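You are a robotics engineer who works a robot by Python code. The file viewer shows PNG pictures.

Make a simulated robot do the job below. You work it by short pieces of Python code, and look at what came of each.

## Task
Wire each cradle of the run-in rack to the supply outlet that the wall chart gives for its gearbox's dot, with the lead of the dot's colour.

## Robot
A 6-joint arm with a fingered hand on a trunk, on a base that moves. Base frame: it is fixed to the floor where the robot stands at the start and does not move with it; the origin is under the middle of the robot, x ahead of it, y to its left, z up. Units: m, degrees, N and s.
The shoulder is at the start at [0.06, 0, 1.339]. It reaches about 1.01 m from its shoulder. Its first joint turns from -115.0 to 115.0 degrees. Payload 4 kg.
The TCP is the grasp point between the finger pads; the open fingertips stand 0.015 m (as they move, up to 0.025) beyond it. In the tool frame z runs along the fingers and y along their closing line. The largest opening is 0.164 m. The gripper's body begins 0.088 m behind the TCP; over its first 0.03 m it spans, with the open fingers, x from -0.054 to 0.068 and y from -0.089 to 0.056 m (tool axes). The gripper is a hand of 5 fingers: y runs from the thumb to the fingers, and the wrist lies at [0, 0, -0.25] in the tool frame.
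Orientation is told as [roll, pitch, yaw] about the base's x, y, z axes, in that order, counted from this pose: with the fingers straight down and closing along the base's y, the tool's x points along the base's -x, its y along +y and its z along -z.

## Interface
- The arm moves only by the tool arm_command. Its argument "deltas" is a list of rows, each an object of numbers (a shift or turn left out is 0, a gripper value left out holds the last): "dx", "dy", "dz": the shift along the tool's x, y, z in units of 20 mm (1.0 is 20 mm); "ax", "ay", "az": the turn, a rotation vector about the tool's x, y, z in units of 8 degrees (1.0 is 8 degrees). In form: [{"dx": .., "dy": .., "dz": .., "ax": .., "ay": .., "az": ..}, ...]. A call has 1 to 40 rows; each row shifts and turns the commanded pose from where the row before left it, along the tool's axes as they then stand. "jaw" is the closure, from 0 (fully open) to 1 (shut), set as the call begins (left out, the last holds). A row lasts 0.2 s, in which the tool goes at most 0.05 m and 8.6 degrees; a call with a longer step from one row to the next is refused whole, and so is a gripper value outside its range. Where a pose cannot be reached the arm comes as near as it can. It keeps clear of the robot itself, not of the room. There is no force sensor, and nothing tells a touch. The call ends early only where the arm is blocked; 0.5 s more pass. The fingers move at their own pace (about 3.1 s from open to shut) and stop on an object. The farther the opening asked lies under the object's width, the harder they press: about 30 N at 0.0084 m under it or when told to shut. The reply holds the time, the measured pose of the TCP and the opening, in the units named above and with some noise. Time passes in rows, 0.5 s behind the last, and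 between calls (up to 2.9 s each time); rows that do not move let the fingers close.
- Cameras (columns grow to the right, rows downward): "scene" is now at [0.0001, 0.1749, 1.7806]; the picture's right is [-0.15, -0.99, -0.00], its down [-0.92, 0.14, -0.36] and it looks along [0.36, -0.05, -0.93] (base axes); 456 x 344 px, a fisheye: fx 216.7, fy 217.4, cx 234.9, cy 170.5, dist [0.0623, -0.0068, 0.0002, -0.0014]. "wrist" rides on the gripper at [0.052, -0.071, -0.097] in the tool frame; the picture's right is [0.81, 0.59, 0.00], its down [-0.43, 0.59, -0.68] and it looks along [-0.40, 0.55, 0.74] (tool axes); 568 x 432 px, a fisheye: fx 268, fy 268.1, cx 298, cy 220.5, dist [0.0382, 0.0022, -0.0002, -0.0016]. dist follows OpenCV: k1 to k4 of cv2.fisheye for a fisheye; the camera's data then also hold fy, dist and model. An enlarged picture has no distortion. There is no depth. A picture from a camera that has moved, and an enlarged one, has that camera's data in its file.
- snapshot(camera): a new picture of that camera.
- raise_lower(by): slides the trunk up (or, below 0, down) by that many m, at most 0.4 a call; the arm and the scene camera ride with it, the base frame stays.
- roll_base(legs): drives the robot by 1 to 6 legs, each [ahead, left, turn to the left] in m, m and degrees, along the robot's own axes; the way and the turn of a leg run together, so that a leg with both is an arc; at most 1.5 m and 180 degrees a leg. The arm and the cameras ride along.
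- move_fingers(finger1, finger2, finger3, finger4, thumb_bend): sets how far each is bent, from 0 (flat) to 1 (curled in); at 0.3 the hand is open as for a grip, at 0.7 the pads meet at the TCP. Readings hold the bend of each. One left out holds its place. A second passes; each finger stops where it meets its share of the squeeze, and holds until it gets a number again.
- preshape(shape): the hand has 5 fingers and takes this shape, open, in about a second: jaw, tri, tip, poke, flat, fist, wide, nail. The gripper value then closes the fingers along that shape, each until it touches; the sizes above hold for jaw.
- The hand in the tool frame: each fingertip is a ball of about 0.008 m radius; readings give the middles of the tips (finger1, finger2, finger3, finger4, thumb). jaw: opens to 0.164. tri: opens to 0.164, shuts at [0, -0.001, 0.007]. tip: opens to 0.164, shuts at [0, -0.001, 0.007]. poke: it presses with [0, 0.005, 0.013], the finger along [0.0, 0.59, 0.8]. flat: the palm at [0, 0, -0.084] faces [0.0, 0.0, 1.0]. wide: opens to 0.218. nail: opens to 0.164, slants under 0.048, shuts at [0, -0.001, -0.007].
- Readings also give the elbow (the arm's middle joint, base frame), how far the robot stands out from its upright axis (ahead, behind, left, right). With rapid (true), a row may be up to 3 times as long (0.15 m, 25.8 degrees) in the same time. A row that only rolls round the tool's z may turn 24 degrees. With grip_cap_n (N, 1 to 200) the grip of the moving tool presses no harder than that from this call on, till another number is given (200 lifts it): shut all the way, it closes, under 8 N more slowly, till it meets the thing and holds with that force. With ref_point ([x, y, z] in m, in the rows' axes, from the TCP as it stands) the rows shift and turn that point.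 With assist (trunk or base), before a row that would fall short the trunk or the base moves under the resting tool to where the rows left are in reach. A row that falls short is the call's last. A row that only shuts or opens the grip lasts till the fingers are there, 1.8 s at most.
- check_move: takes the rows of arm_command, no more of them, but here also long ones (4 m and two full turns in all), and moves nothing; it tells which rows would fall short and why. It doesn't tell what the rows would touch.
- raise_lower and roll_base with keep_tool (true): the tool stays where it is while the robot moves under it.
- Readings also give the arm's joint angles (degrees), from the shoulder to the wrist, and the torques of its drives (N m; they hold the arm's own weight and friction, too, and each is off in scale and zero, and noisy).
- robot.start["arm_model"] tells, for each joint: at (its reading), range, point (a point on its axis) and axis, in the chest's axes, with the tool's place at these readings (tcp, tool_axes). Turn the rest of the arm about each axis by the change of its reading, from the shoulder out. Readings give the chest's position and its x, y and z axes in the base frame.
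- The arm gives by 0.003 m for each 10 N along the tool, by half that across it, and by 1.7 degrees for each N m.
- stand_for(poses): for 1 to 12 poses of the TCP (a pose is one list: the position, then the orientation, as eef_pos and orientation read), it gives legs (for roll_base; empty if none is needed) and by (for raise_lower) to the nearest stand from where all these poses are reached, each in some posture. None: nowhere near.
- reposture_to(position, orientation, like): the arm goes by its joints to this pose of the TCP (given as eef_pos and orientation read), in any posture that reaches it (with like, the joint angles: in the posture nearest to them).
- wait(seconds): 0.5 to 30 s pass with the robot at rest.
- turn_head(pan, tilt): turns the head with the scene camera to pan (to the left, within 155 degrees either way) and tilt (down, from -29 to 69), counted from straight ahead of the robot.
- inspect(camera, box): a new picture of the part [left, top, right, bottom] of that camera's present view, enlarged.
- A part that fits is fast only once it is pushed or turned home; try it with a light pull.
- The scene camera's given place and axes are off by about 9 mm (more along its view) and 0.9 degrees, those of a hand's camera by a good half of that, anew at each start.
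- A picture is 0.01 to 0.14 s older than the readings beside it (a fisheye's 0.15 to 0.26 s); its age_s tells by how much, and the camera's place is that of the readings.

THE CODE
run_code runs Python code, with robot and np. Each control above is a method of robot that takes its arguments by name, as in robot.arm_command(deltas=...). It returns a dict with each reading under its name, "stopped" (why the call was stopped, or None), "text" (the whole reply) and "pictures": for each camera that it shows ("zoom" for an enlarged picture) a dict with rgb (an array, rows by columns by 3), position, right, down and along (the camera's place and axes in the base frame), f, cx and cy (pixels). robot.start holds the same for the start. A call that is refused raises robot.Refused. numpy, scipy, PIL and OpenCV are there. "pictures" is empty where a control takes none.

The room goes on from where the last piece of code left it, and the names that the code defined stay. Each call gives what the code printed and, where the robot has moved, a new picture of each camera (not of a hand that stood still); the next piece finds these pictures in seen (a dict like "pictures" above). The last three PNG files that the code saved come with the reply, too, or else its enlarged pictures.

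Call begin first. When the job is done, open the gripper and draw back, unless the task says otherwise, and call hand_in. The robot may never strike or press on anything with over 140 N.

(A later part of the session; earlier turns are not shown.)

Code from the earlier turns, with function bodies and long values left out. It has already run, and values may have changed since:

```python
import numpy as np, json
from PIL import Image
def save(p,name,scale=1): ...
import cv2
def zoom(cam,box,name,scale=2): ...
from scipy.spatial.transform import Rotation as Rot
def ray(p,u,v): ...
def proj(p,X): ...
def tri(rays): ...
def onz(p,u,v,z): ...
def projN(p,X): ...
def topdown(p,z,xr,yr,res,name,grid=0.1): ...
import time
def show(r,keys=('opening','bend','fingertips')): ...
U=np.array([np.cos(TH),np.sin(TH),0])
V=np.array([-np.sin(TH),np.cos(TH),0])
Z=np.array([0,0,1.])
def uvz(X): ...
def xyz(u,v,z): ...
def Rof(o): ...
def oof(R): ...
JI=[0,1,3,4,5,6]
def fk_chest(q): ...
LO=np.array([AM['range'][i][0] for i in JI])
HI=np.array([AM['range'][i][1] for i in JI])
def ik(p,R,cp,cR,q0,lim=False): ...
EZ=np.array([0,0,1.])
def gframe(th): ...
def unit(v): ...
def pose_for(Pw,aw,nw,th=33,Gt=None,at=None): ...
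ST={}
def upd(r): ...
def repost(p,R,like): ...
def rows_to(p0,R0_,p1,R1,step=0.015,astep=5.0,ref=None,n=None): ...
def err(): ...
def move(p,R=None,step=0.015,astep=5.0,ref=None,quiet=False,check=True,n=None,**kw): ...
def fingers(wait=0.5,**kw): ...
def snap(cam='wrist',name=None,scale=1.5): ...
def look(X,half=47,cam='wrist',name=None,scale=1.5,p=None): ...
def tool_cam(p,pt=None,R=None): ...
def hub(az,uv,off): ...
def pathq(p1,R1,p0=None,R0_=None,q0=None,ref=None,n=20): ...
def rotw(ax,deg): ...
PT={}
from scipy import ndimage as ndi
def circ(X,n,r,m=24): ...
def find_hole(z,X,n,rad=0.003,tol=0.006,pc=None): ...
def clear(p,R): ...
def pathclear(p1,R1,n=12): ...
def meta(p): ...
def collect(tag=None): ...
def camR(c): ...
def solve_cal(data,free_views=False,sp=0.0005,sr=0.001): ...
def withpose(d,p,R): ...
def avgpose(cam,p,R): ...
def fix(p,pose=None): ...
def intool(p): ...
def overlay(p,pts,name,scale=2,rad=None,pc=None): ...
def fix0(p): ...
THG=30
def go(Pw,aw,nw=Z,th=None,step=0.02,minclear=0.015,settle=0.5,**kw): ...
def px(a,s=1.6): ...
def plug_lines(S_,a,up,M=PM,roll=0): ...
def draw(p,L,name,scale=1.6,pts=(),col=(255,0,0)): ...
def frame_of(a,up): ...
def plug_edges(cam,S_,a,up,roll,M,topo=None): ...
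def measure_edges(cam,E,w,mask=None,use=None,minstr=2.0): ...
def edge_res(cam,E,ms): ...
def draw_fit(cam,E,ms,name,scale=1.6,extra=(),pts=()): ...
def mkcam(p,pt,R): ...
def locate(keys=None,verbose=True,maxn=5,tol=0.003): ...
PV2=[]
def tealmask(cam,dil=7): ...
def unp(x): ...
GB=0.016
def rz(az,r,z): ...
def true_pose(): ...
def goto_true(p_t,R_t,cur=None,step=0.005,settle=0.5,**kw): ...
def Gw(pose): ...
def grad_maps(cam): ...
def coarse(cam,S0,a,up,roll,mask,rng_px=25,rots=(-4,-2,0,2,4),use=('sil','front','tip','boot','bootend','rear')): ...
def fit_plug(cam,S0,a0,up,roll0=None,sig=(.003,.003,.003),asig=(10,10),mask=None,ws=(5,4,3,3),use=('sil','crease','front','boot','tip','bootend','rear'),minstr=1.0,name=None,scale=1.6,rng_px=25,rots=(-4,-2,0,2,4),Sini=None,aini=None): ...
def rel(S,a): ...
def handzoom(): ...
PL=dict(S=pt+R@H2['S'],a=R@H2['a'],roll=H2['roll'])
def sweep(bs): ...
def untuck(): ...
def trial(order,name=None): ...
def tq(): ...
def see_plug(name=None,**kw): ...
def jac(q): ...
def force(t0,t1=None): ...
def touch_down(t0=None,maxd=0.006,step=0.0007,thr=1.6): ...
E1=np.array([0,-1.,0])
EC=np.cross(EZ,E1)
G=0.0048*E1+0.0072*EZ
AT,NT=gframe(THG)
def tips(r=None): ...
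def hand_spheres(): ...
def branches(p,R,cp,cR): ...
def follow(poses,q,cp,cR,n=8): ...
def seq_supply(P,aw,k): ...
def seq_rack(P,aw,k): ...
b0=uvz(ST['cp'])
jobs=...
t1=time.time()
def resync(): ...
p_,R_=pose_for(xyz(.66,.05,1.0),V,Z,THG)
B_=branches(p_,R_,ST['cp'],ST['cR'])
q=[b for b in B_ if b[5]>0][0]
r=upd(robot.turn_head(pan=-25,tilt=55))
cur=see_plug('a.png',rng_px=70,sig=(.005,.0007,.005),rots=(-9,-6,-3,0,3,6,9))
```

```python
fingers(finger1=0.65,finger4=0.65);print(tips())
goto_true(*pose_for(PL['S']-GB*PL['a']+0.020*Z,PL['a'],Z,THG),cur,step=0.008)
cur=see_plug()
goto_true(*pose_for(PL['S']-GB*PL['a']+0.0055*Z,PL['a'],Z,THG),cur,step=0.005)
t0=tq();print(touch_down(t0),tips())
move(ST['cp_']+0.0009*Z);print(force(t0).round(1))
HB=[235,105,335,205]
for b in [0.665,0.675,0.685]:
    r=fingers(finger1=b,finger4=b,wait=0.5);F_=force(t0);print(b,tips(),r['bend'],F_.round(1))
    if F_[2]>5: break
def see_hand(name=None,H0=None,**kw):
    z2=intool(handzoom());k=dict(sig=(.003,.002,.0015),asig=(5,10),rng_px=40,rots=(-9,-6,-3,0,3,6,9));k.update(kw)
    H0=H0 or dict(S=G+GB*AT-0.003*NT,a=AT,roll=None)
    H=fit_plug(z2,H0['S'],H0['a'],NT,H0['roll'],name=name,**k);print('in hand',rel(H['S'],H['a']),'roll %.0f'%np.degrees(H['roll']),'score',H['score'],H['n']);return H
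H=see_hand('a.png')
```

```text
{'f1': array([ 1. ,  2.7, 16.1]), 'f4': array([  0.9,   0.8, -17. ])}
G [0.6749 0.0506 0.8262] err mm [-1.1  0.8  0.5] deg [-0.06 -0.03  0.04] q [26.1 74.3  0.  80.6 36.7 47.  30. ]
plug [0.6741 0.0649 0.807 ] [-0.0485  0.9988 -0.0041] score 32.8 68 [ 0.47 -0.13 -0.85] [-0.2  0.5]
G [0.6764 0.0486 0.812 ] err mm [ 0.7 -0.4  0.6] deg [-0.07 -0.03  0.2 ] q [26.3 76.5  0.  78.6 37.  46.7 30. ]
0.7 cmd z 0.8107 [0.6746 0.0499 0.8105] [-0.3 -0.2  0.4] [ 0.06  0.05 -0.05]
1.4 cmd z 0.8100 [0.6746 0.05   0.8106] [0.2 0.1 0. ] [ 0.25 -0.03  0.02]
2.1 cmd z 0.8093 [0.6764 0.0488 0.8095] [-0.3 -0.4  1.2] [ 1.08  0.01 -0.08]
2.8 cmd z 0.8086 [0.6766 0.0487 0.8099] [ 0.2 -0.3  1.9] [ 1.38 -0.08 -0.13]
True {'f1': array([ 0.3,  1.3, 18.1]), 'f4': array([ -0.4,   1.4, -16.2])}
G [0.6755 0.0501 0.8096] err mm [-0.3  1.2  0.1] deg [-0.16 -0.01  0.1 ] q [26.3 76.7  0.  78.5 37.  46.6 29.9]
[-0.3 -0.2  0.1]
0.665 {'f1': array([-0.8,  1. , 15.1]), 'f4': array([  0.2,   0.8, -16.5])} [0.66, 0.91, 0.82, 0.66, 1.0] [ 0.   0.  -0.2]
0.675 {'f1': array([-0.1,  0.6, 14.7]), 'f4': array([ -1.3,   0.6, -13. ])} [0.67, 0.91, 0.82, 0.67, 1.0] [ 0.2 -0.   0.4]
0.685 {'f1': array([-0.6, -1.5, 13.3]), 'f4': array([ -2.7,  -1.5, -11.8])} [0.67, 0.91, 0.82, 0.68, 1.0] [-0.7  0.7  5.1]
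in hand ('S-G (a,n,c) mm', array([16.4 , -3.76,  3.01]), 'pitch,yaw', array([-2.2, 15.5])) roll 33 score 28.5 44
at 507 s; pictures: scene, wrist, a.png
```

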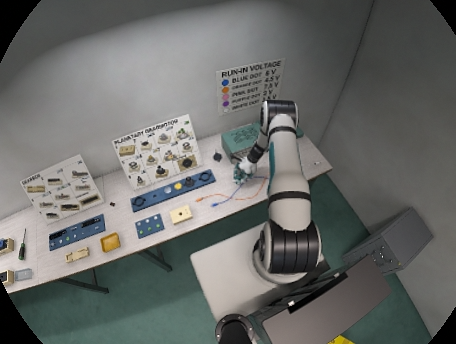

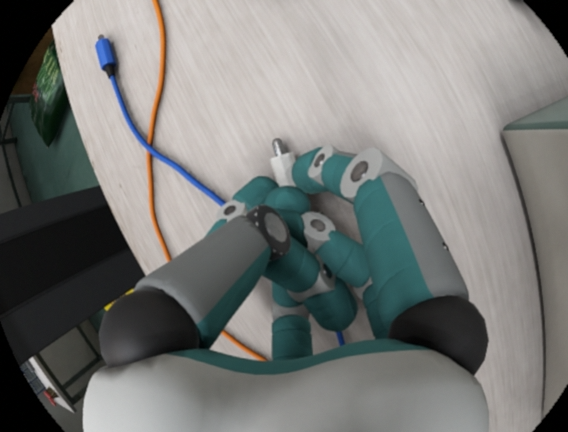

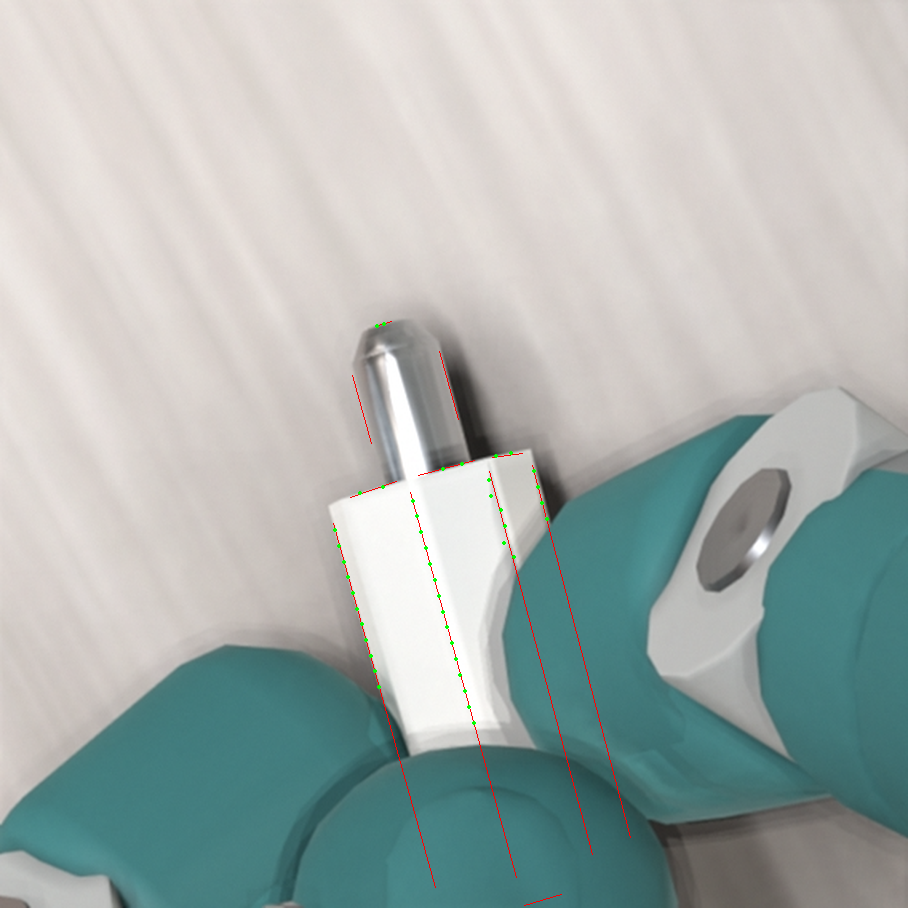

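```python
move(ST['cp_']+0.004*Z,step=0.002);print(tips(),force(t0).round(1))
H=see_hand('a.png',H,rng_px=25)
move(ST['cp_']+0.03*Z,step=0.005);print(tips(),force(t0).round(1))
H=see_hand('b.png',H,rng_px=25)
r=fingers(finger1=0.70,finger4=0.70,wait=1);print(tips(),r['bend'])
H=see_hand('c.png',H,rng_px=35)
```

```text
G [0.6755 0.0489 0.8129] err mm [-0.3  0.  -0.6] deg [-0.07 -0.03  0.1 ] q [26.3 76.2  0.  78.8 36.9 46.7 30.1]
{'f1': array([-2.8,  3.2, 11.2]), 'f4': array([  0.1,   0.3, -12.6])} [ 0.1 -0.1 -0.2]
in hand ('S-G (a,n,c) mm', array([17.85, -4.27,  3.13]), 'pitch,yaw', array([-0.8,  4.5])) roll 32 score 20.3 37
G [0.6741 0.0484 0.8435] err mm [-1.7 -0.5 -0. ] deg [-0.07 -0.03  0.1 ] q [26.4 71.7  0.  82.8 36.5 47.2 30.5]
{'f1': array([-2.8,  3.2, 11.2]), 'f4': array([ -1.1,  -0.3, -12.6])} [-0.2 -0.6  0.6]
in hand ('S-G (a,n,c) mm', array([17.91, -7.3 ,  4.71]), 'pitch,yaw', array([3.6, 4.8])) roll 35 score 15.5 28
{'f1': array([-1.7, -0.5,  8.3]), 'f4': array([-3.1, -0.9, -8.5])} [0.7, 0.91, 0.82, 0.7, 1.0]
in hand ('S-G (a,n,c) mm', array([17.06, -7.97,  4.54]), 'pitch,yaw', array([6.9, 5.7])) roll 36 score 13.2 25
at 515 s; pictures: scene, wrist, a.png, b.png, c.png
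```

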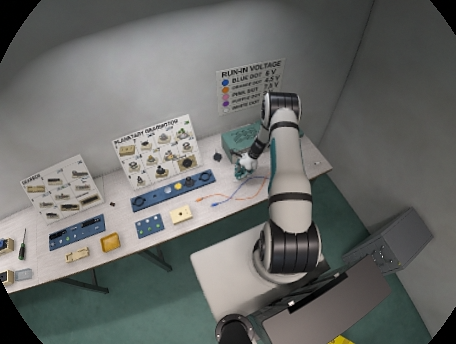

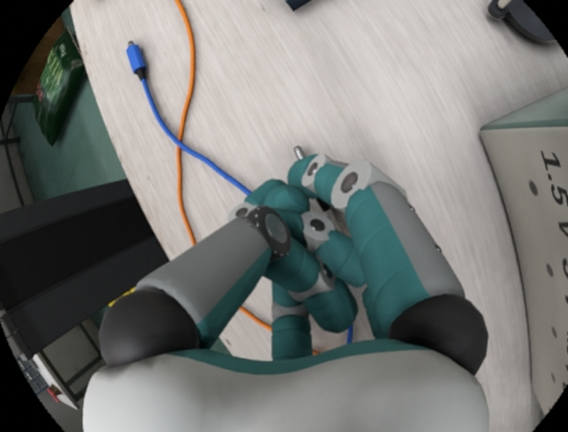

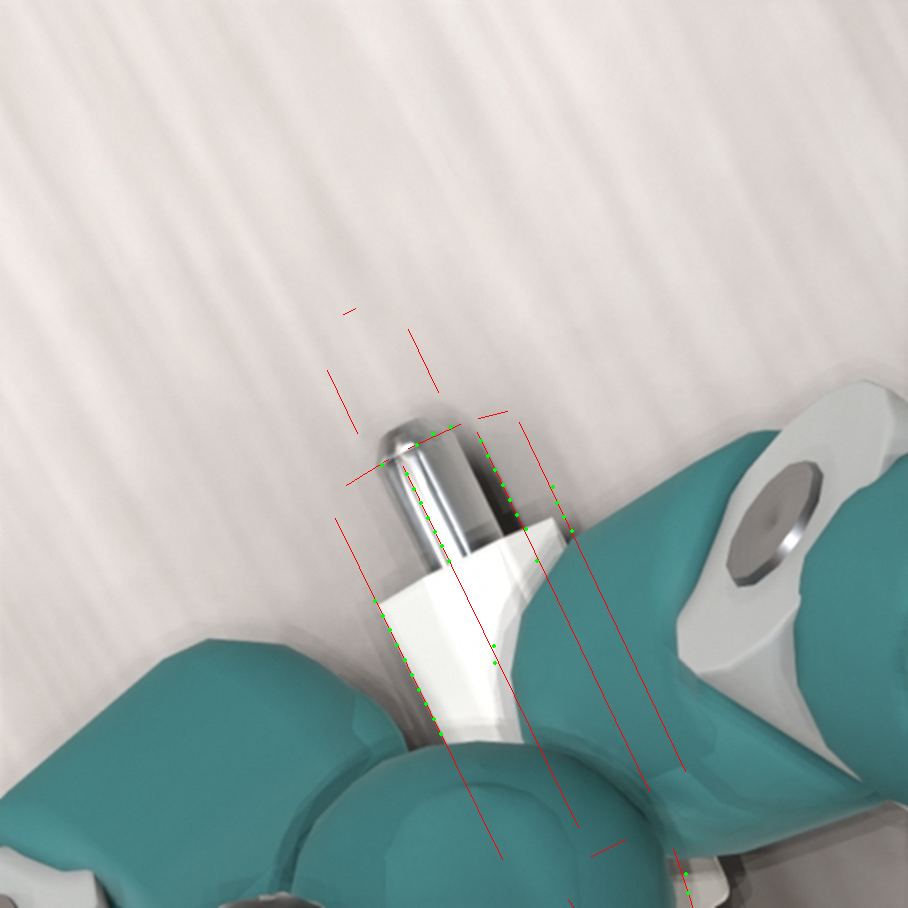

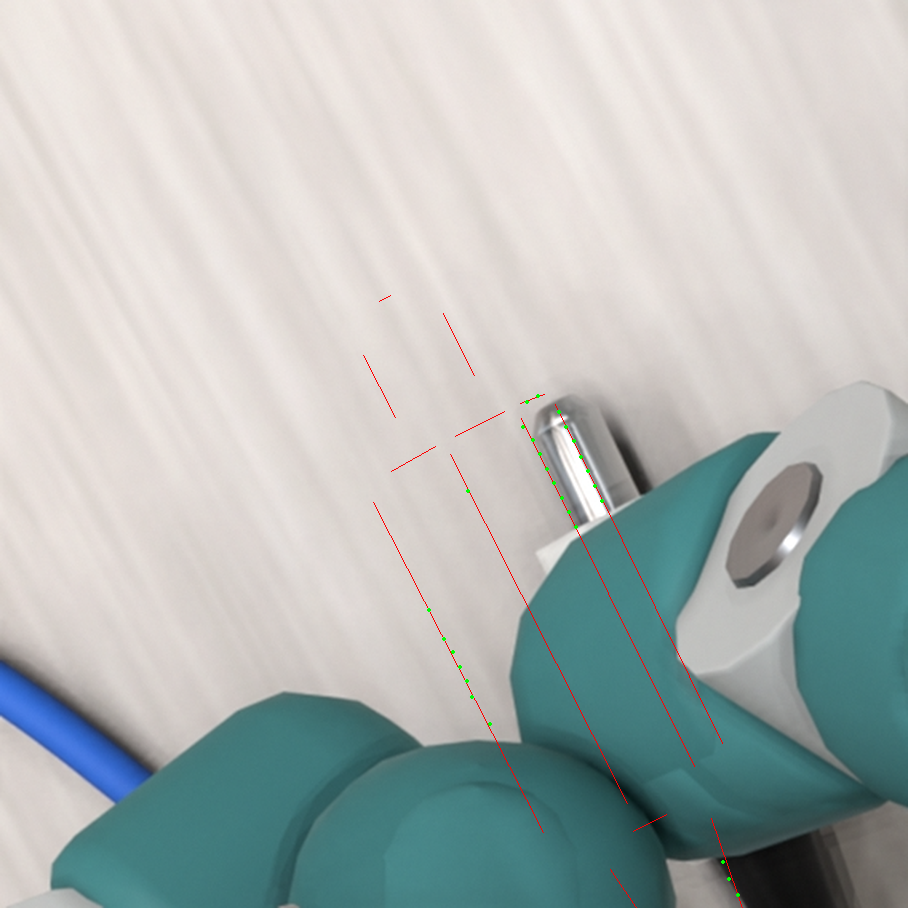

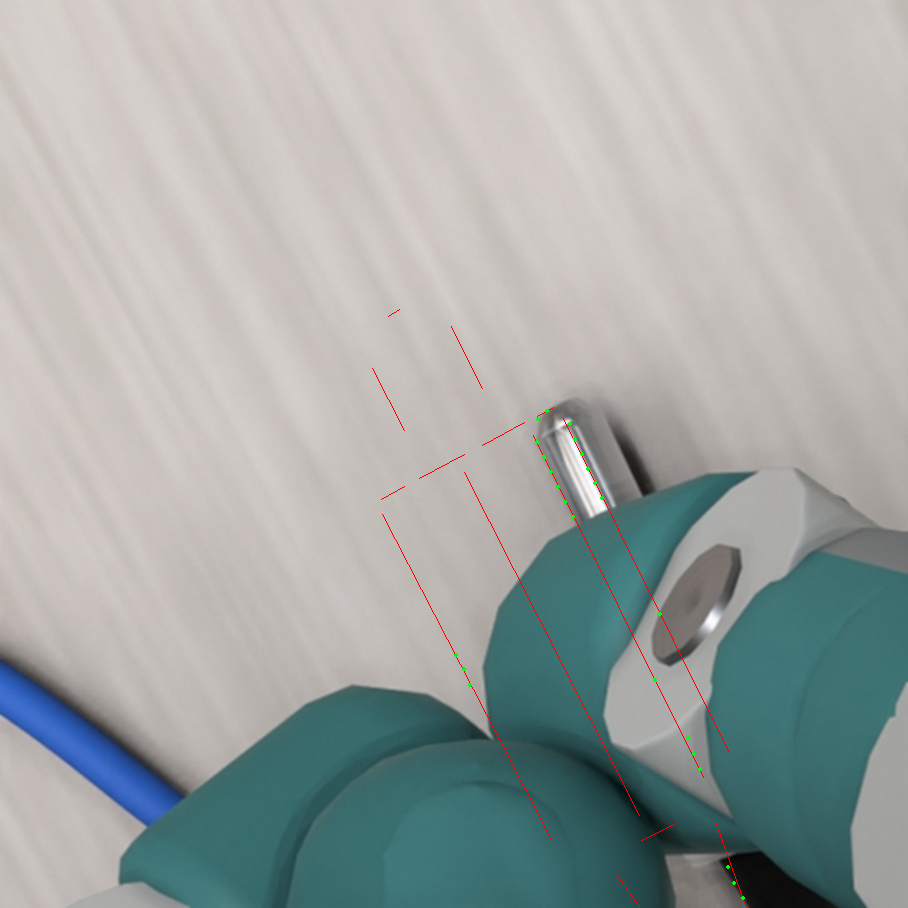

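```python
r=fingers(finger1=0.58,finger4=0.58,wait=1)
PL['roll']=None
cur=see_plug('a.png',rng_px=110,sig=(.008,.0007,.008),rots=(-9,-6,-3,0,3,6,9,12,15))
def sweep_z(cams,c,zs):
    out=[]
    for zz in zs:
        us=np.arange(-.004,.004,.0001);vs=np.arange(-.008,.008,.0001)
        X=xyz(c[0],c[1],zz)+us[:,None,None]*U+vs[None,:,None]*V;P_=[]
        for cam in cams:
            uv=projN(cam,X).astype(np.float32);g=cv2.remap(np.asarray(cam['rgb']).astype(np.float32).mean(2),uv[...,0],uv[...,1],cv2.INTER_LINEAR)
            g=ndi.gaussian_filter(g,(1.5,10))-ndi.gaussian_filter(g,(10,10));P_.append((g-g.mean())/g.std())
        out.append(np.mean([np.mean(P_[i]*P_[j]) for i in range(len(P_)) for j in range(i)]))
    return np.array(out)
zs=np.arange(.795,.808,.0002)
for c in [(.691,.058),(.689,.048),(.69,.068)]:
    o=sweep_z(PV2,c,zs);print(c,zs[o.argmax()],o.max().round(2))
```

```text
plug [0.6762 0.0597 0.807 ] [ 0.0328  0.9994 -0.0078] score 62.1 99 [-5.24 -0.16  1.81] [-0.4  4.7]
(0.691, 0.058) 0.8011999999999994 0.9
(0.689, 0.048) 0.8011999999999994 0.87
(0.69, 0.068) 0.8013999999999993 0.89
at 517 s; pictures: scene, wrist, a.png
```

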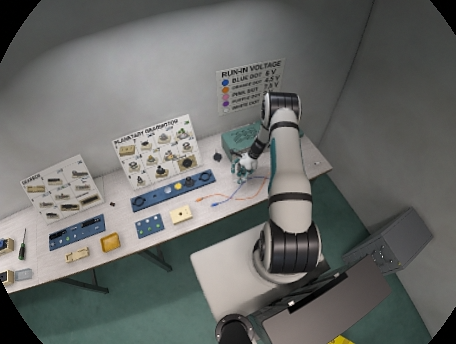

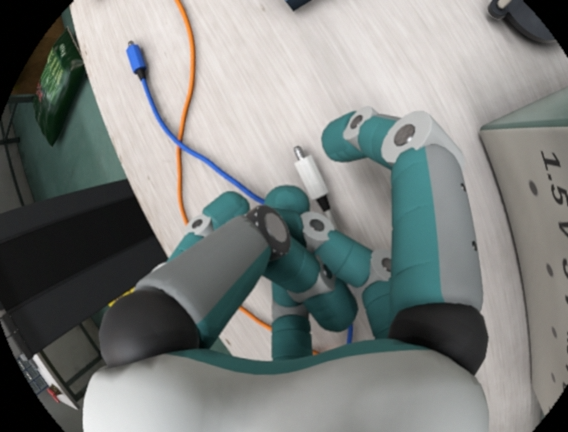

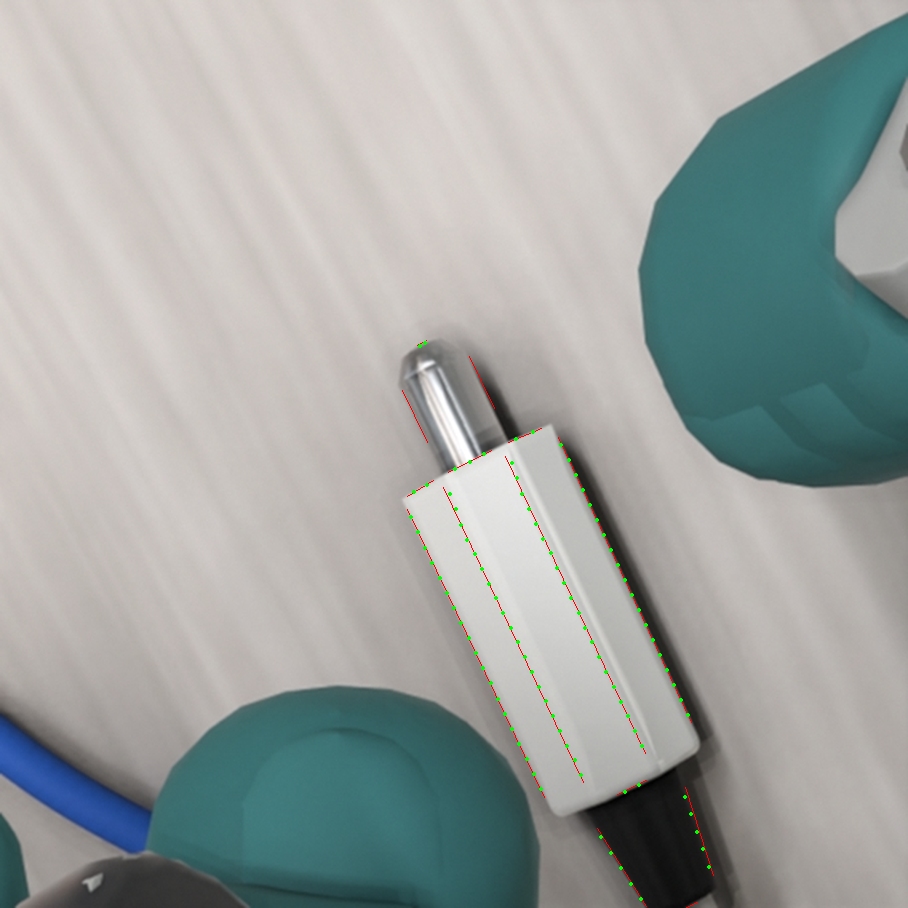

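```python
go(xyz(.70,.115,.845),V,minclear=0.005,step=0.015)
for b in (0.5,0.67):
    fingers(finger1=b,finger4=b,wait=1);print(b,tips())
    go(xyz(.70,.115,.8125),V,minclear=-0.01,step=0.006)
    t0=tq();print(touch_down(t0,maxd=0.012,step=0.001,thr=2.5),tips(),ST['r']['fingertips'])
    move(ST['cp_']+0.015*Z,step=0.005)
```

```text
G [0.7013 0.1162 0.8452] err mm [1.3 1.2 0.2] deg [ 0.07  0.19 -0.1 ] q [19.3 70.8  0.  84.7 42.8 44.  34.5]
0.5 {'f1': array([ 8.8,  4.6, 46.6]), 'f4': array([  8.1,   5.2, -45.3])}
G [0.6993 0.1139 0.8121] err mm [-0.7 -1.1 -0.4] deg [ 0.07  0.19 -0.1 ] q [19.4 75.6  0.  80.8 43.5 43.3 33.5]
1.0 cmd z 0.8115 [0.6989 0.1138 0.8118] [-0.5 -0.4  0.9] [-0.1   0.07 -0.11]
2.0 cmd z 0.8105 [0.6997 0.1148 0.8107] [ 0.1  0.2 -0.5] [ 0.35 -0.07  0.05]
3.0 cmd z 0.8095 [0.6983 0.1142 0.81  ] [-0.5  0.   0.3] [ 0.5   0.07 -0.09]
4.0 cmd z 0.8085 [0.6991 0.1137 0.8086] [-0.   0.3 -0.1] [ 0.52 -0.05 -0.02]
5.0 cmd z 0.8075 [0.6986 0.1149 0.8076] [-0.7 -0.4  0.7] [ 0.46  0.08 -0.09]
6.0 cmd z 0.8065 [0.6989 0.1149 0.807 ] [-0.6 -0.3  0.5] [ 0.4   0.06 -0.07]
7.0 cmd z 0.8055 [0.6989 0.1149 0.807 ] [ 0.   0.2 -0. ] [ 0.01  0.   -0.03]
8.0 cmd z 0.8045 [0.6992 0.1143 0.8046] [-0.5 -0.5  2.2] [ 1.1   0.05 -0.21]
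9.0 cmd z 0.8035 [0.6988 0.1147 0.8042] [0.4 0.5 1.8] [ 1.59 -0.22 -0.21]
10.0 cmd z 0.8025 [0.6992 0.1154 0.8044] [ 0.1 -0.7  5.2] [ 3.34 -0.21 -0.41]
True {'f1': array([ 8.6,  5.4, 45.7]), 'f4': array([  8.2,   6.4, -47.3])} [[0.0457, -0.015, 0.0068], [-0.0072, -0.0134, -0.0312], [0.0025, -0.0101, -0.014], [-0.0473, -0.0151, 0.0057], [-0.0001, 0.0304, -0.0493]]
G [0.6988 0.1142 0.8178] err mm [-1.2 -0.8  0.3] deg [-0.06  0.13  0.  ] q [19.3 74.9  0.  81.4 43.4 43.4 33.6]
0.67 {'f1': array([-0.7,  0. , 13.8]), 'f4': array([ -1.7,   0. , -12.7])}
G [0.6996 0.1155 0.8119] err mm [-0.4  0.5 -0.6] deg [-0.03  0.22  0.  ] q [19.4 75.8  0.  80.7 43.5 43.3 33.5]
1.0 cmd z 0.8115 [0.6988 0.1162 0.8106] [-0.4 -0.2  0.5] [-0.12  0.06 -0.09]
2.0 cmd z 0.8105 [0.6995 0.1151 0.8102] [-0.3 -1.   2.4] [ 1.51  0.   -0.1 ]
3.0 cmd z 0.8095 [0.6993 0.1154 0.8098] [-0.1 -0.4  1.5] [ 1.36 -0.08 -0.07]
4.0 cmd z 0.8085 [0.7001 0.1151 0.8105] [ 0.2 -0.4  6.2] [ 3.58 -0.31 -0.57]
True {'f1': array([ 0.2, -0.3, 13. ]), 'f4': array([ -0.9,   0. , -13.8])} [[0.013, -0.0048, 0.0076], [-0.0069, -0.0138, -0.0309], [0.0025, -0.0101, -0.014], [-0.0138, -0.004, 0.0067], [0.0, 0.0311, -0.0502]]
G [0.7004 0.1161 0.8231] err mm [ 0.4  1.1 -0.4] deg [ 0.07  0.19 -0.1 ] q [19.2 74.1  0.  82.  43.3 43.5 33.9]
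at 536 s; pictures: scene, wrist
```

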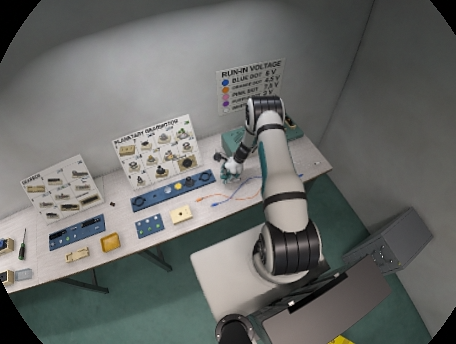

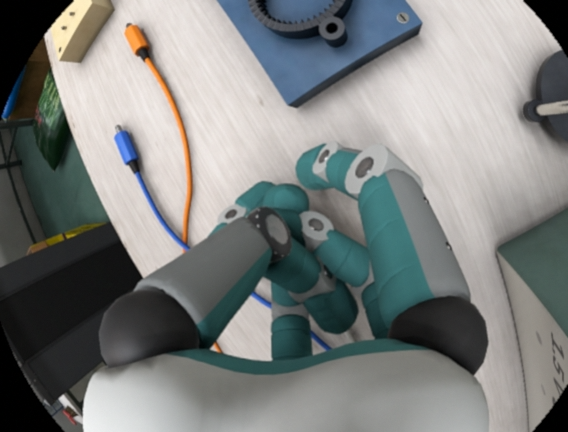

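```python
def strip(ims,name,cols=4,crop=None,scale=0.7):
    A=[np.asarray(i['rgb']).astype(np.uint8) for i in ims]
    while len(A)%cols: A.append(A[0]*0)
    im=Image.fromarray(np.vstack([np.hstack(A[i:i+cols]) for i in range(0,len(A),cols)]));im.resize((int(im.width*scale),int(im.height*scale)),Image.LANCZOS).save(name)
HB=[228,112,338,222]
fingers(finger1=0.62,finger4=0.62);fingers(finger1=0.645,finger4=0.645)
move(ST['cp_']+0.015*Z,grip_cap_n=4)
go(PL['S']-GB*PL['a']+0.024*Z,PL['a'],minclear=0.005,step=0.012)
cur=see_plug()
goto_true(*pose_for(PL['S']-GB*PL['a']+0.0055*Z,PL['a'],Z,THG),cur,step=0.005)
t0=tq();print(touch_down(t0),tips())
move(ST['cp_']+0.0009*Z);print(force(t0).round(1));ims=[handzoom()]
for b in [0.665,0.675,0.69]:
    r=fingers(finger1=b,finger4=b,wait=0.5);print(b,tips(),r['bend'],force(t0).round(1));ims.append(handzoom())
for dz in [.0015,.002,.004,.008]:
    move(ST['cp_']+dz*Z,step=0.002,quiet=True);print(dz,tips(),force(t0).round(1));ims.append(handzoom())
strip(ims,'a.png')
```

```text
G [0.7    0.1162 0.8375] err mm [-0.   1.2 -1. ] deg [ 0.07  0.19 -0.1 ] q [19.2 71.8  0.  83.9 43.1 43.8 34.3]
G [0.6749 0.0427 0.8316] err mm [-0.7 -1.   0.6] deg [0.26 0.11 0.18] q [27.3 73.   0.  82.6 39.2 45.7 31.5]
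plug [0.6768 0.0585 0.807 ] [0.0388 0.9992 0.006 ] score 44.5 75 [-1.13 -0.4   0.53] [0.3 0.3]
G [0.6761 0.043  0.8118] err mm [-0.8 -0.3 -0.5] deg [0.   0.04 0.22] q [27.3 75.8  0.  80.5 40.1 44.7 30.7]
0.7 cmd z 0.8116 [0.6752 0.0432 0.8109] [0.1 0.1 0.1] [ 0.25 -0.03 -0.02]
1.4 cmd z 0.8109 [0.6752 0.0432 0.8109] [0.2 0.2 0.1] [ 0.37 -0.06 -0.02]
2.1 cmd z 0.8102 [0.6759 0.0434 0.8095] [ 0.1 -0.   0.1] [ 0.12 -0.02  0.01]
2.8 cmd z 0.8095 [0.675  0.0426 0.8101] [0.1 0.1 0.4] [ 0.42 -0.04 -0.05]
3.5 cmd z 0.8088 [0.6749 0.0427 0.8102] [0.2 0.4 0.4] [ 0.33 -0.08 -0.09]
4.2 cmd z 0.8081 [0.6761 0.0426 0.8097] [ 0.4 -0.6  2.5] [ 2.26 -0.18 -0.09]
True {'f1': array([ 0.9,  1.4, 19.3]), 'f4': array([  0.1,   1.8, -18.8])}
G [0.6771 0.0428 0.8098] err mm [ 0.1 -0.5  0.8] deg [0.   0.04 0.22] q [27.3 76.2  0.  80.1 40.2 44.7 30.7]
[0.5 0.4 0.7]
0.665 {'f1': array([ 0.7,  1. , 15.8]), 'f4': array([  0. ,   2. , -17.1])} [0.66, 0.9, 0.8, 0.65, 1.0] [0.7 0.2 2.7]
0.675 {'f1': array([-0.1,  1.3, 17. ]), 'f4': array([  0. ,  -0.2, -15.7])} [0.65, 0.9, 0.8, 0.66, 1.0] [-0.8  0.   3.3]
0.69 {'f1': array([ 0. ,  0.1, 14.2]), 'f4': array([  0. ,  -0.2, -15.7])} [0.67, 0.9, 0.8, 0.66, 1.0] [-0.   0.3  3.5]
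0.0015 {'f1': array([ 0.1, -0.8, 13.6]), 'f4': array([ -0.2,   0.7, -13.5])} [-0.   0.4  1.3]
0.002 {'f1': array([-2.1, -1. , 13.8]), 'f4': array([ -0.2,   0.7, -13.5])} [ 0.5  0.4 -0.5]
0.004 {'f1': array([-2.2, -0.2, 13.7]), 'f4': array([ -0.2,   0.7, -13.5])} [ 0.3 -0.2  0. ]
0.008 {'f1': array([-2.2, -0.2, 13.7]), 'f4': array([ -0.2,   0.7, -13.5])} [-0.   0.1 -0.1]
at 558 s; pictures: scene, wrist, a.png
```

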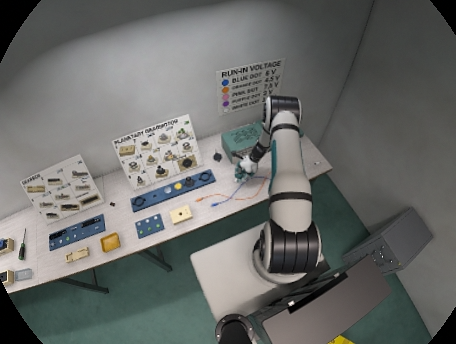

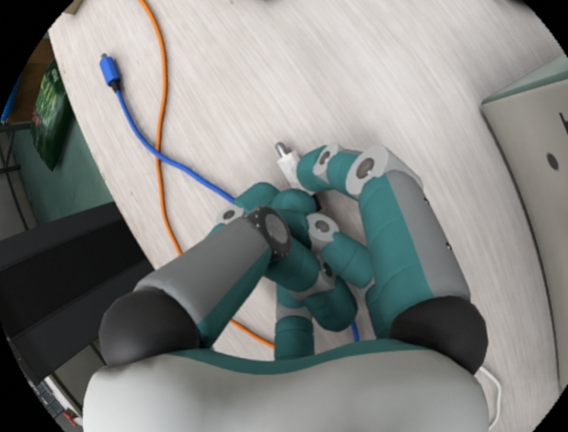

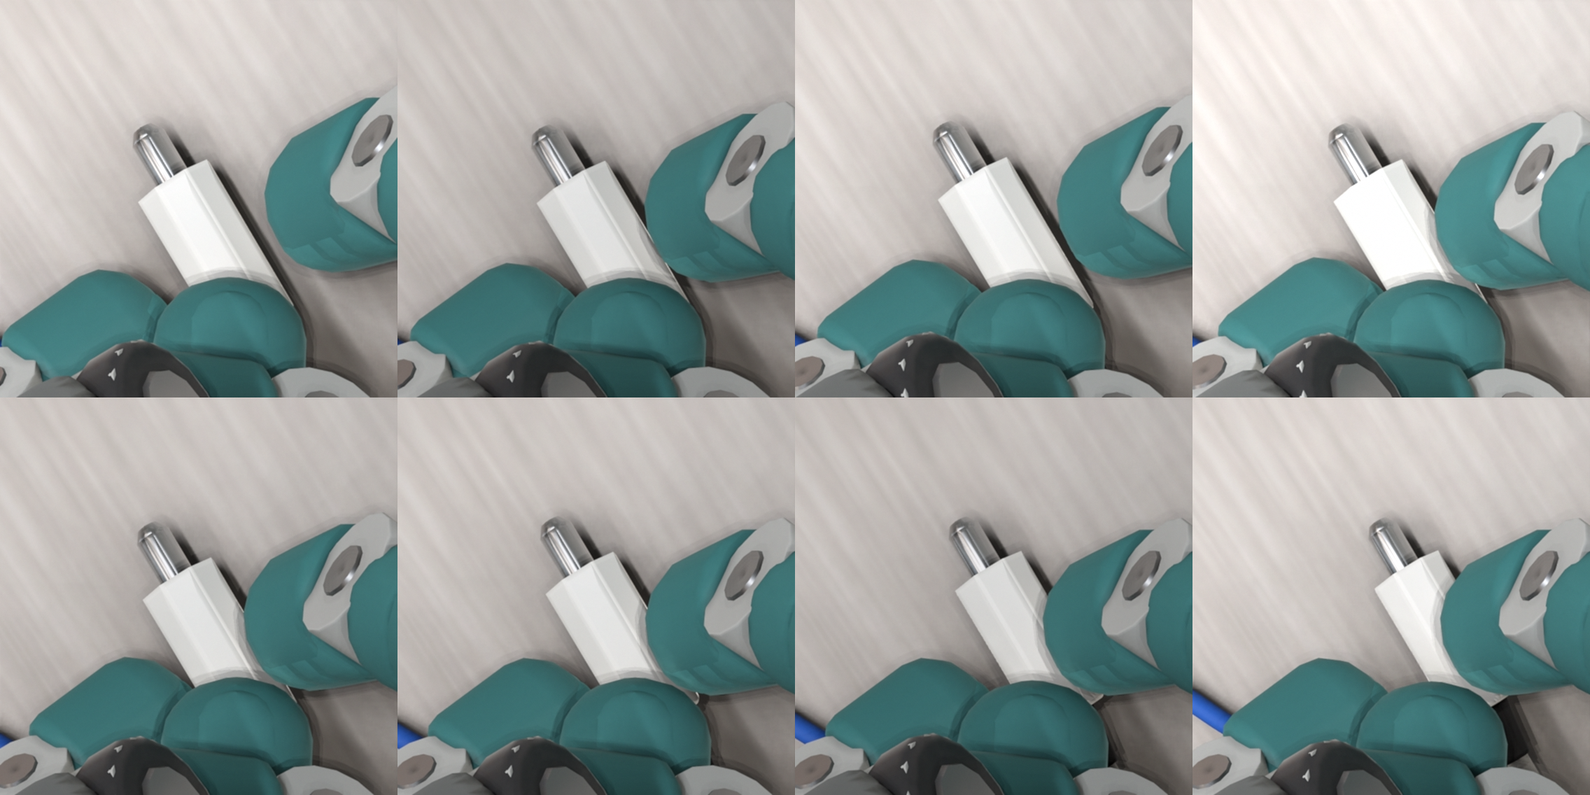

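```python
upd(robot.arm_command(deltas=[{'dx':0}],grip_cap_n=8))
fingers(finger1=0.62,finger4=0.62,wait=1);fingers(finger1=0.655,finger4=0.655,wait=1);print(tips())
cur=see_plug()
p_,R_=pose_for(PL['S']-GB*PL['a']+0.0042*Z,PL['a'],Z,THG)
goto_true(p_,R_,cur,step=0.004);print(uvz(Gw(true_pose())),(ST['cp_']+ST['cR_']@G)[2])
print(force(t0).round(1));ims=[handzoom()]
r=fingers(finger1=0.72,finger4=0.72,wait=0);print(tips(),r['bend'],force(t0).round(1));ims.append(handzoom())
for i in range(2):
    upd(robot.wait(seconds=0.7));print(tips(),force(t0).round(1));ims.append(handzoom())
for dz in [.0015,.002,.004,.008]:
    move(ST['cp_']+dz*Z,step=0.002,quiet=True);print(dz,tips(),force(t0).round(1));ims.append(handzoom())
strip(ims,'a.png')
```

```text
{'f1': array([ 0.4,  1.3, 17.5]), 'f4': array([ -0.4,   0.8, -18.7])}
plug [0.677  0.0588 0.807 ] [ 0.0371  0.9993 -0.0025] score 35.5 69 [ 0.26 -0.1   0.21] [-0.1 -0.1]
G [0.6772 0.0436 0.8112] err mm [-0.7 -0.1 -0.3] deg [-0.13  0.01  0.13] q [27.2 75.9  0.  80.4 40.2 44.7 30.8]
[0.6765 0.044  0.8117] 0.811504759012633
[ 0.2  0.1 -0.4]
{'f1': array([-0.2, -0.7, 13.2]), 'f4': array([ -0.7,  -0.2, -13. ])} [0.67, 0.89, 0.8, 0.67, 1.0] [0.4 0.3 0.2]
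{'f1': array([-0.5, -0.9, 11.7]), 'f4': array([ -0.4,  -1.7, -12.4])} [-0.1 -0.5  2.7]
{'f1': array([-0.5, -0.9, 11.7]), 'f4': array([ -0.4,  -1.7, -12.4])} [ 0.2 -0.4  2.2]
0.0015 {'f1': array([-0.5, -0.9, 11.7]), 'f4': array([ -0.4,  -1.7, -12.4])} [ 0.1 -0.3  1.7]
0.002 {'f1': array([-1.5, -0.6, 10. ]), 'f4': array([ -0. ,  -1.5, -11. ])} [-0.6 -0.4  0.7]
0.004 {'f1': array([-1.6, -1. ,  8.8]), 'f4': array([ -1. ,   0.3, -10. ])} [ 0.1 -0.2  0.1]
0.008 {'f1': array([-1.6, -1. ,  8.8]), 'f4': array([-0.7, -0. , -8.9])} [-0.1 -0.1  0. ]
at 572 s; pictures: scene, wrist, a.png
```

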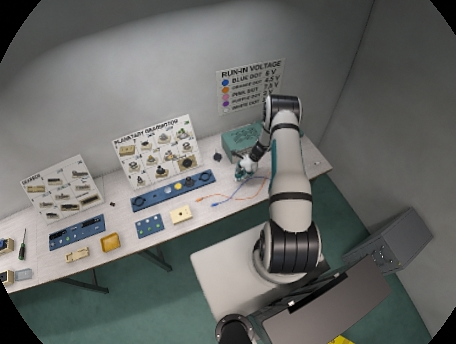

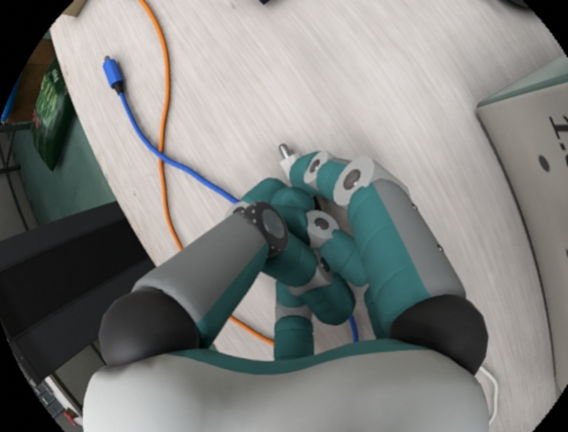

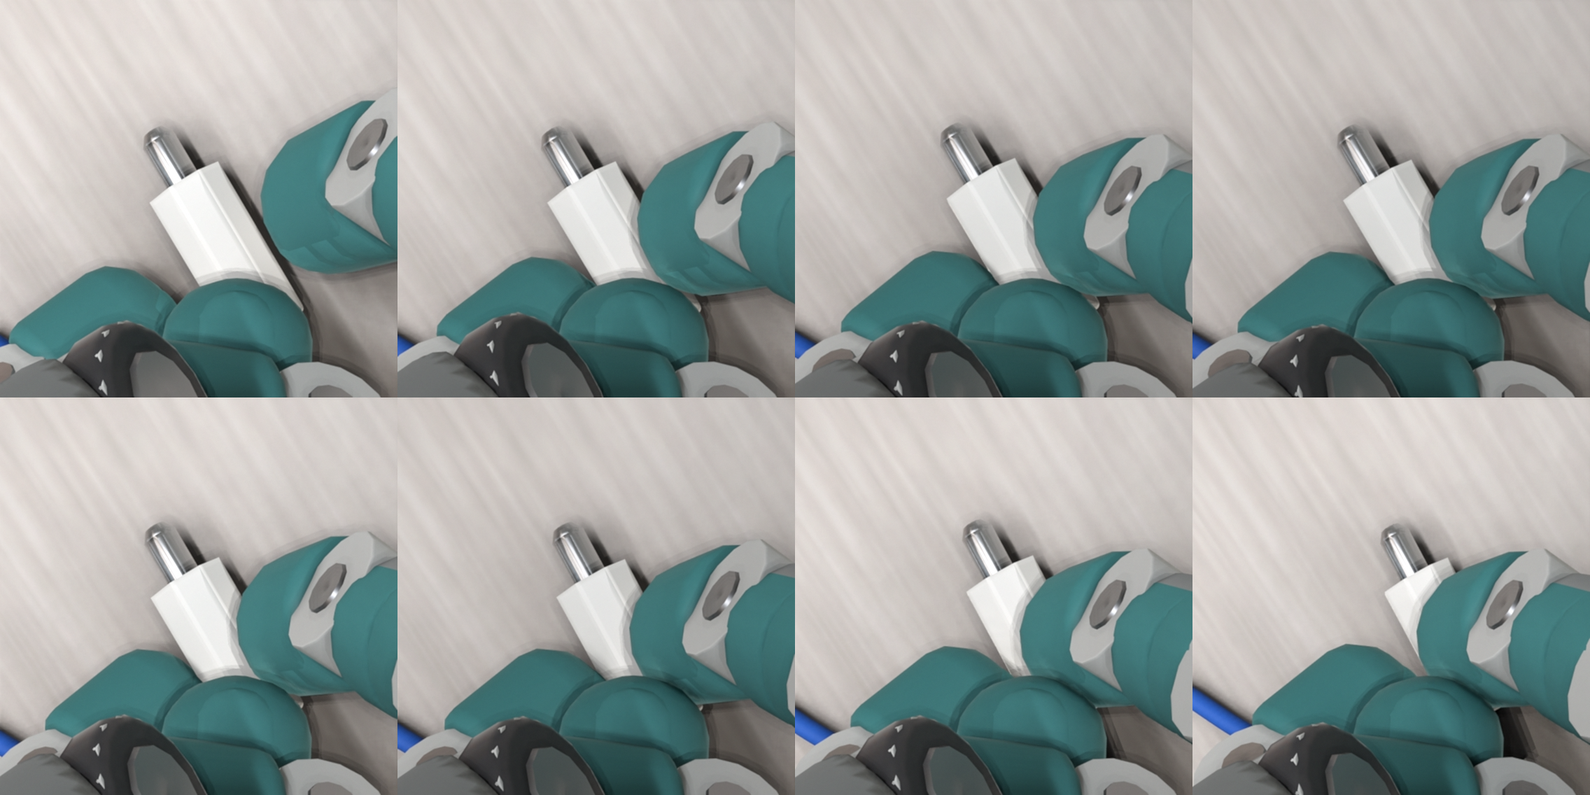

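```python
move(ST['cp_']+0.08*Z,step=0.015,grip_cap_n=200)
def untuck():
    fingers(finger1=0.45,finger4=0.45,wait=0)
    b=ST['r']['bend'];o=sorted([(b[1],'finger2'),(b[2],'finger3'),(b[4],'thumb_bend')])
    for _,k in o: fingers(wait=0.5,**{k:0.45})
    upd(robot.wait(seconds=1))
untuck()
def jaw(j,rows=6,**kw): return upd(robot.arm_command(deltas=[{'dx':0}]*rows,jaw=float(j),**kw))
upd(robot.preshape(shape='nail'));r=jaw(0.85,16);show(r)
def pose_down(P,xw,ref=np.zeros(3)):
    xw=unit([xw[0],xw[1],0]);R=np.stack([xw,np.cross(-Z,xw),-Z],1);return P-R@ref,R
p_,R_=pose_down(PL['S']-0.013*PL['a']+0.09*Z,PL['a']);print(pathq(p_,R_))
move(p_,R_,step=0.015)
move(p_-0.065*Z,step=0.012);upd(robot.wait(seconds=0.5))
cur=see_plug('a.png');show(ST['r'])
save(robot.inspect(camera='wrist',box=[210,110,390,290])['pictures']['zoom'],'b.png',1.6)
```

```text
G [0.6785 0.0446 0.9081] err mm [0.6 0.9 1.1] deg [-0.13  0.01  0.13] q [27.2 62.   0.  90.6 38.  47.5 34. ]
{'opening': 0.0243, 'bend': [0.0, 0.7, 0.7, 0.0, 0.58], 'fingertips': [[0.113, -0.0359, -0.0112], [0.0118, 0.016, -0.0077], [-0.0122, 0.0168, -0.0069], [-0.1132, -0.0366, -0.0109], [-0.0004, -0.0199, -0.007]]} None
{'q': array([ 13.4854,  55.9236,   0.    , 100.9077,   0.1254,  23.0897, -11.4132]), 'margin': np.float64(33.2999656457529), 'j6': np.float64(23.089688455020735), 'jump': np.float64(2.416556231057738)}
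G [0.6706 0.0475 0.8896] err mm [-1.1  1.6 -0.2] deg [0.15 0.37 0.12] q [ 13.3  56.    0.  100.9  -0.1  23.4 -11.1]
G [0.6706 0.0461 0.825 ] err mm [-1.1  0.2  0.2] deg [0.11 0.28 0.12] q [ 13.4  65.4   0.   95.   -0.1  19.9 -11.1]
plug [0.6796 0.0586 0.807 ] [0.0777 0.997  0.0022] score 35.7 70 [-0.02  0.16  2.48] [0.1 2.3]
{'opening': 0.0243, 'bend': [0.0, 0.7, 0.7, 0.0, 0.58], 'fingertips': [[0.113, -0.0359, -0.0112], [0.0118, 0.016, -0.0077], [-0.0123, 0.0161, -0.0061], [-0.1132, -0.0366, -0.0109], [-0.0004, -0.0199, -0.007]]} None
at 594 s; pictures: scene, wrist, a.png, b.png
```

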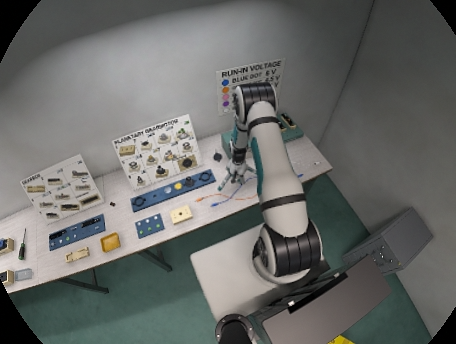

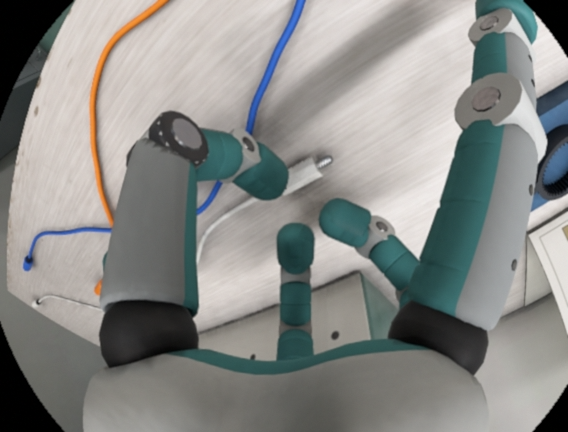

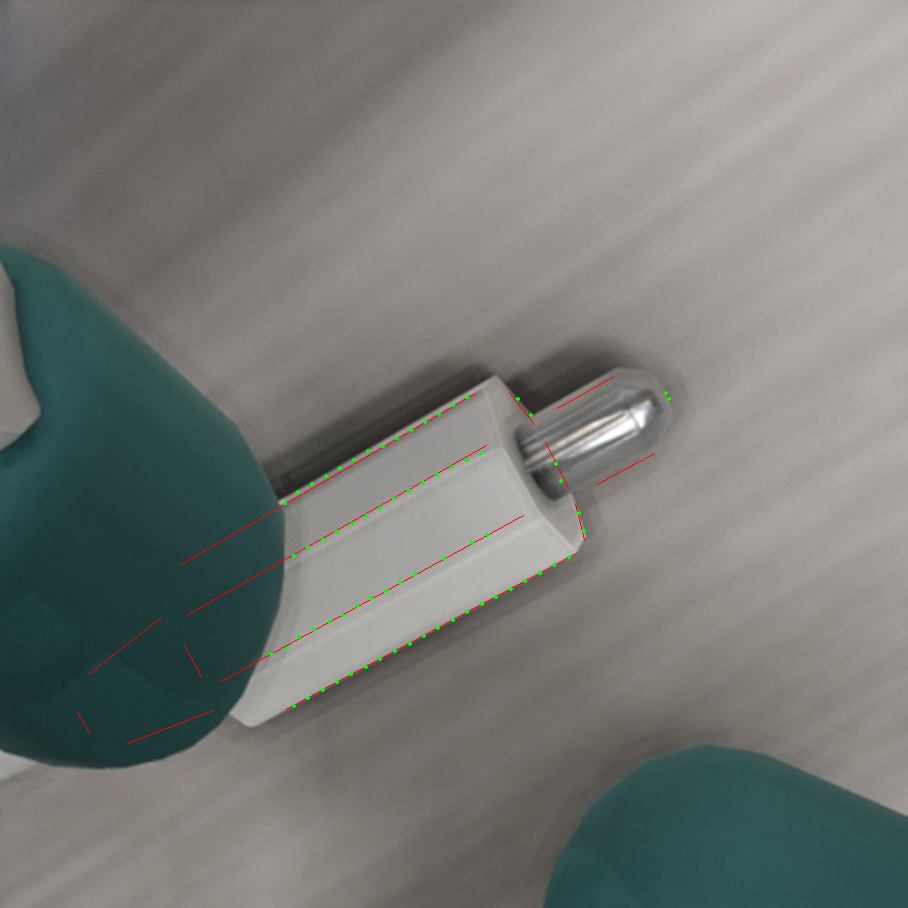

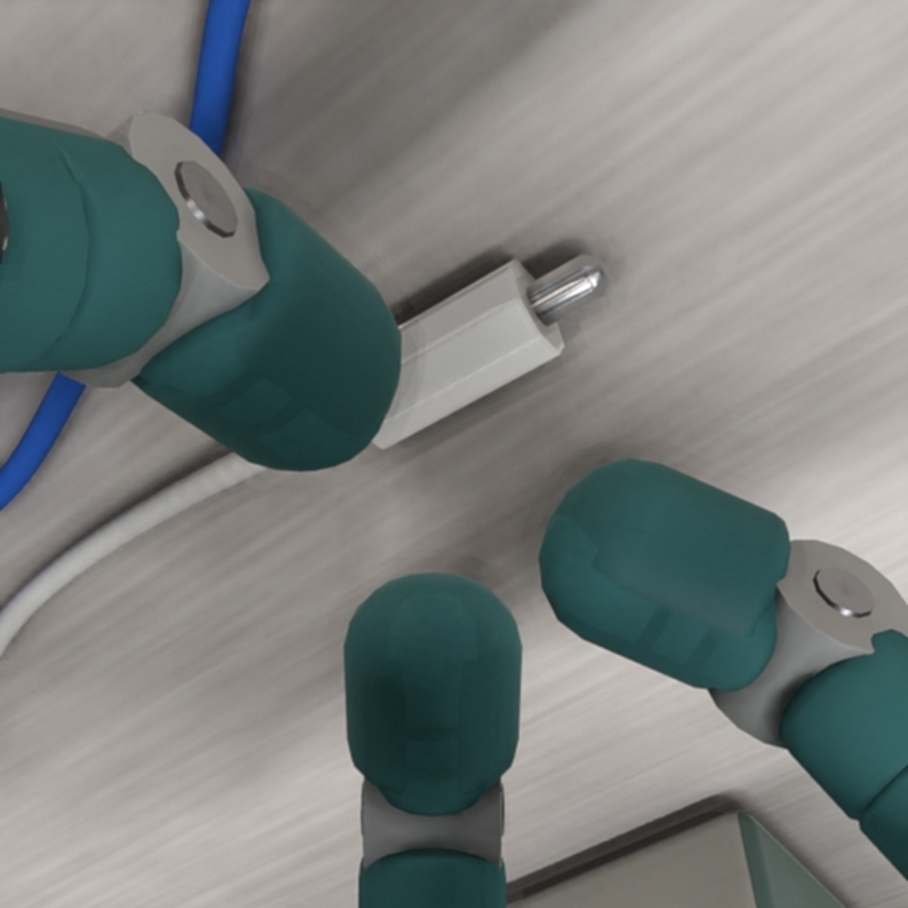

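```python
RN=np.array([0,-0.002,-0.007])
G_save=G.copy();G=RN.copy()
goto_true(*pose_down(PL['S']-0.013*PL['a']+0.007*Z,PL['a'],RN),cur,step=0.005)
t0=tq();print(touch_down(t0,maxd=0.009,step=0.001,thr=2.0))
HB=[240,140,360,260]
def ft(): return (np.array(ST['r']['fingertips'])[[1,2,4]]*1000).round(1).tolist()
print(ft());ims=[handzoom()]
r=jaw(1.0,5,grip_cap_n=5);print(r['opening'],ft(),force(t0).round(1));ims.append(handzoom())
for i in range(2):
    upd(robot.wait(seconds=0.7));print(ST['r']['opening'],ft(),force(t0).round(1));ims.append(handzoom())
for dz in [.003,.005,.008,.008]:
    move(ST['cp_']+dz*Z,step=0.008,quiet=True);print(dz,ST['r']['opening'],ft(),force(t0).round(1));ims.append(handzoom())
strip(ims,'a.png')
```

```text
G [0.6795 0.0474 0.8147] err mm [0.3 1.7 1.1] deg [0.1  0.17 0.29] q [13.2 69.1  0.  91.9  0.2 18.8 -9.2]
1.0 cmd z 0.8126 [0.6787 0.0464 0.8134] [-0.3 -0.   1.2] [ 0.29  0.03 -0.08]
2.0 cmd z 0.8116 [0.6787 0.0466 0.8124] [0.1 0.  0. ] [ 0.32 -0.06  0.04]
3.0 cmd z 0.8106 [0.6787 0.0474 0.8112] [-0.4  0.2  0.7] [ 0.21 -0.06 -0.09]
4.0 cmd z 0.8096 [0.6783 0.0466 0.8096] [-0.3  0.1  0.6] [ 0.12  0.04 -0.08]
5.0 cmd z 0.8086 [0.678  0.0459 0.81  ] [-0.4 -0.1  0.9] [ 0.3   0.04 -0.08]
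6.0 cmd z 0.8076 [0.6785 0.0457 0.8085] [ 0.1  0.  -0.1] [ 0.28 -0.07  0.04]
7.0 cmd z 0.8066 [0.6785 0.047  0.8072] [0.  0.7 1.1] [ 0.33 -0.04 -0.05]
8.0 cmd z 0.8056 [0.6782 0.0467 0.8071] [0.6 0.8 2.8] [ 1.65 -0.07  0.09]
True
[[11.8, 16.0, -7.7], [-12.3, 16.1, -6.1], [0.3, -20.1, -8.2]]
0.0139 [[7.8, 11.4, -7.7], [-7.9, 10.6, -8.1], [0.7, -13.9, -7.1]] [-1.1  1.2  6.2]
0.0138 [[7.8, 11.4, -7.7], [-7.9, 10.6, -8.1], [0.7, -13.9, -7.1]] [-1.7  0.2  7.7]
0.0138 [[7.8, 11.4, -7.7], [-7.9, 10.6, -8.1], [0.7, -13.9, -7.1]] [-2.   0.5  7.7]
0.003 0.0138 [[7.8, 11.4, -7.7], [-7.9, 10.6, -8.1], [0.7, -13.9, -7.1]] [-1.2  0.6  4.3]
0.005 0.0138 [[7.8, 11.4, -7.7], [-7.9, 10.6, -8.1], [0.7, -13.9, -7.1]] [-1.1  0.1  2.5]
0.008 0.014 [[7.8, 11.4, -7.7], [-6.8, 10.9, -8.3], [0.7, -13.9, -7.1]] [-0.  -0.2  0.3]
0.008 0.014 [[7.8, 11.4, -7.7], [-6.8, 10.9, -8.3], [0.7, -13.9, -7.1]] [-0.  -0.2  0.2]
at 606 s; pictures: scene, wrist, a.png
```

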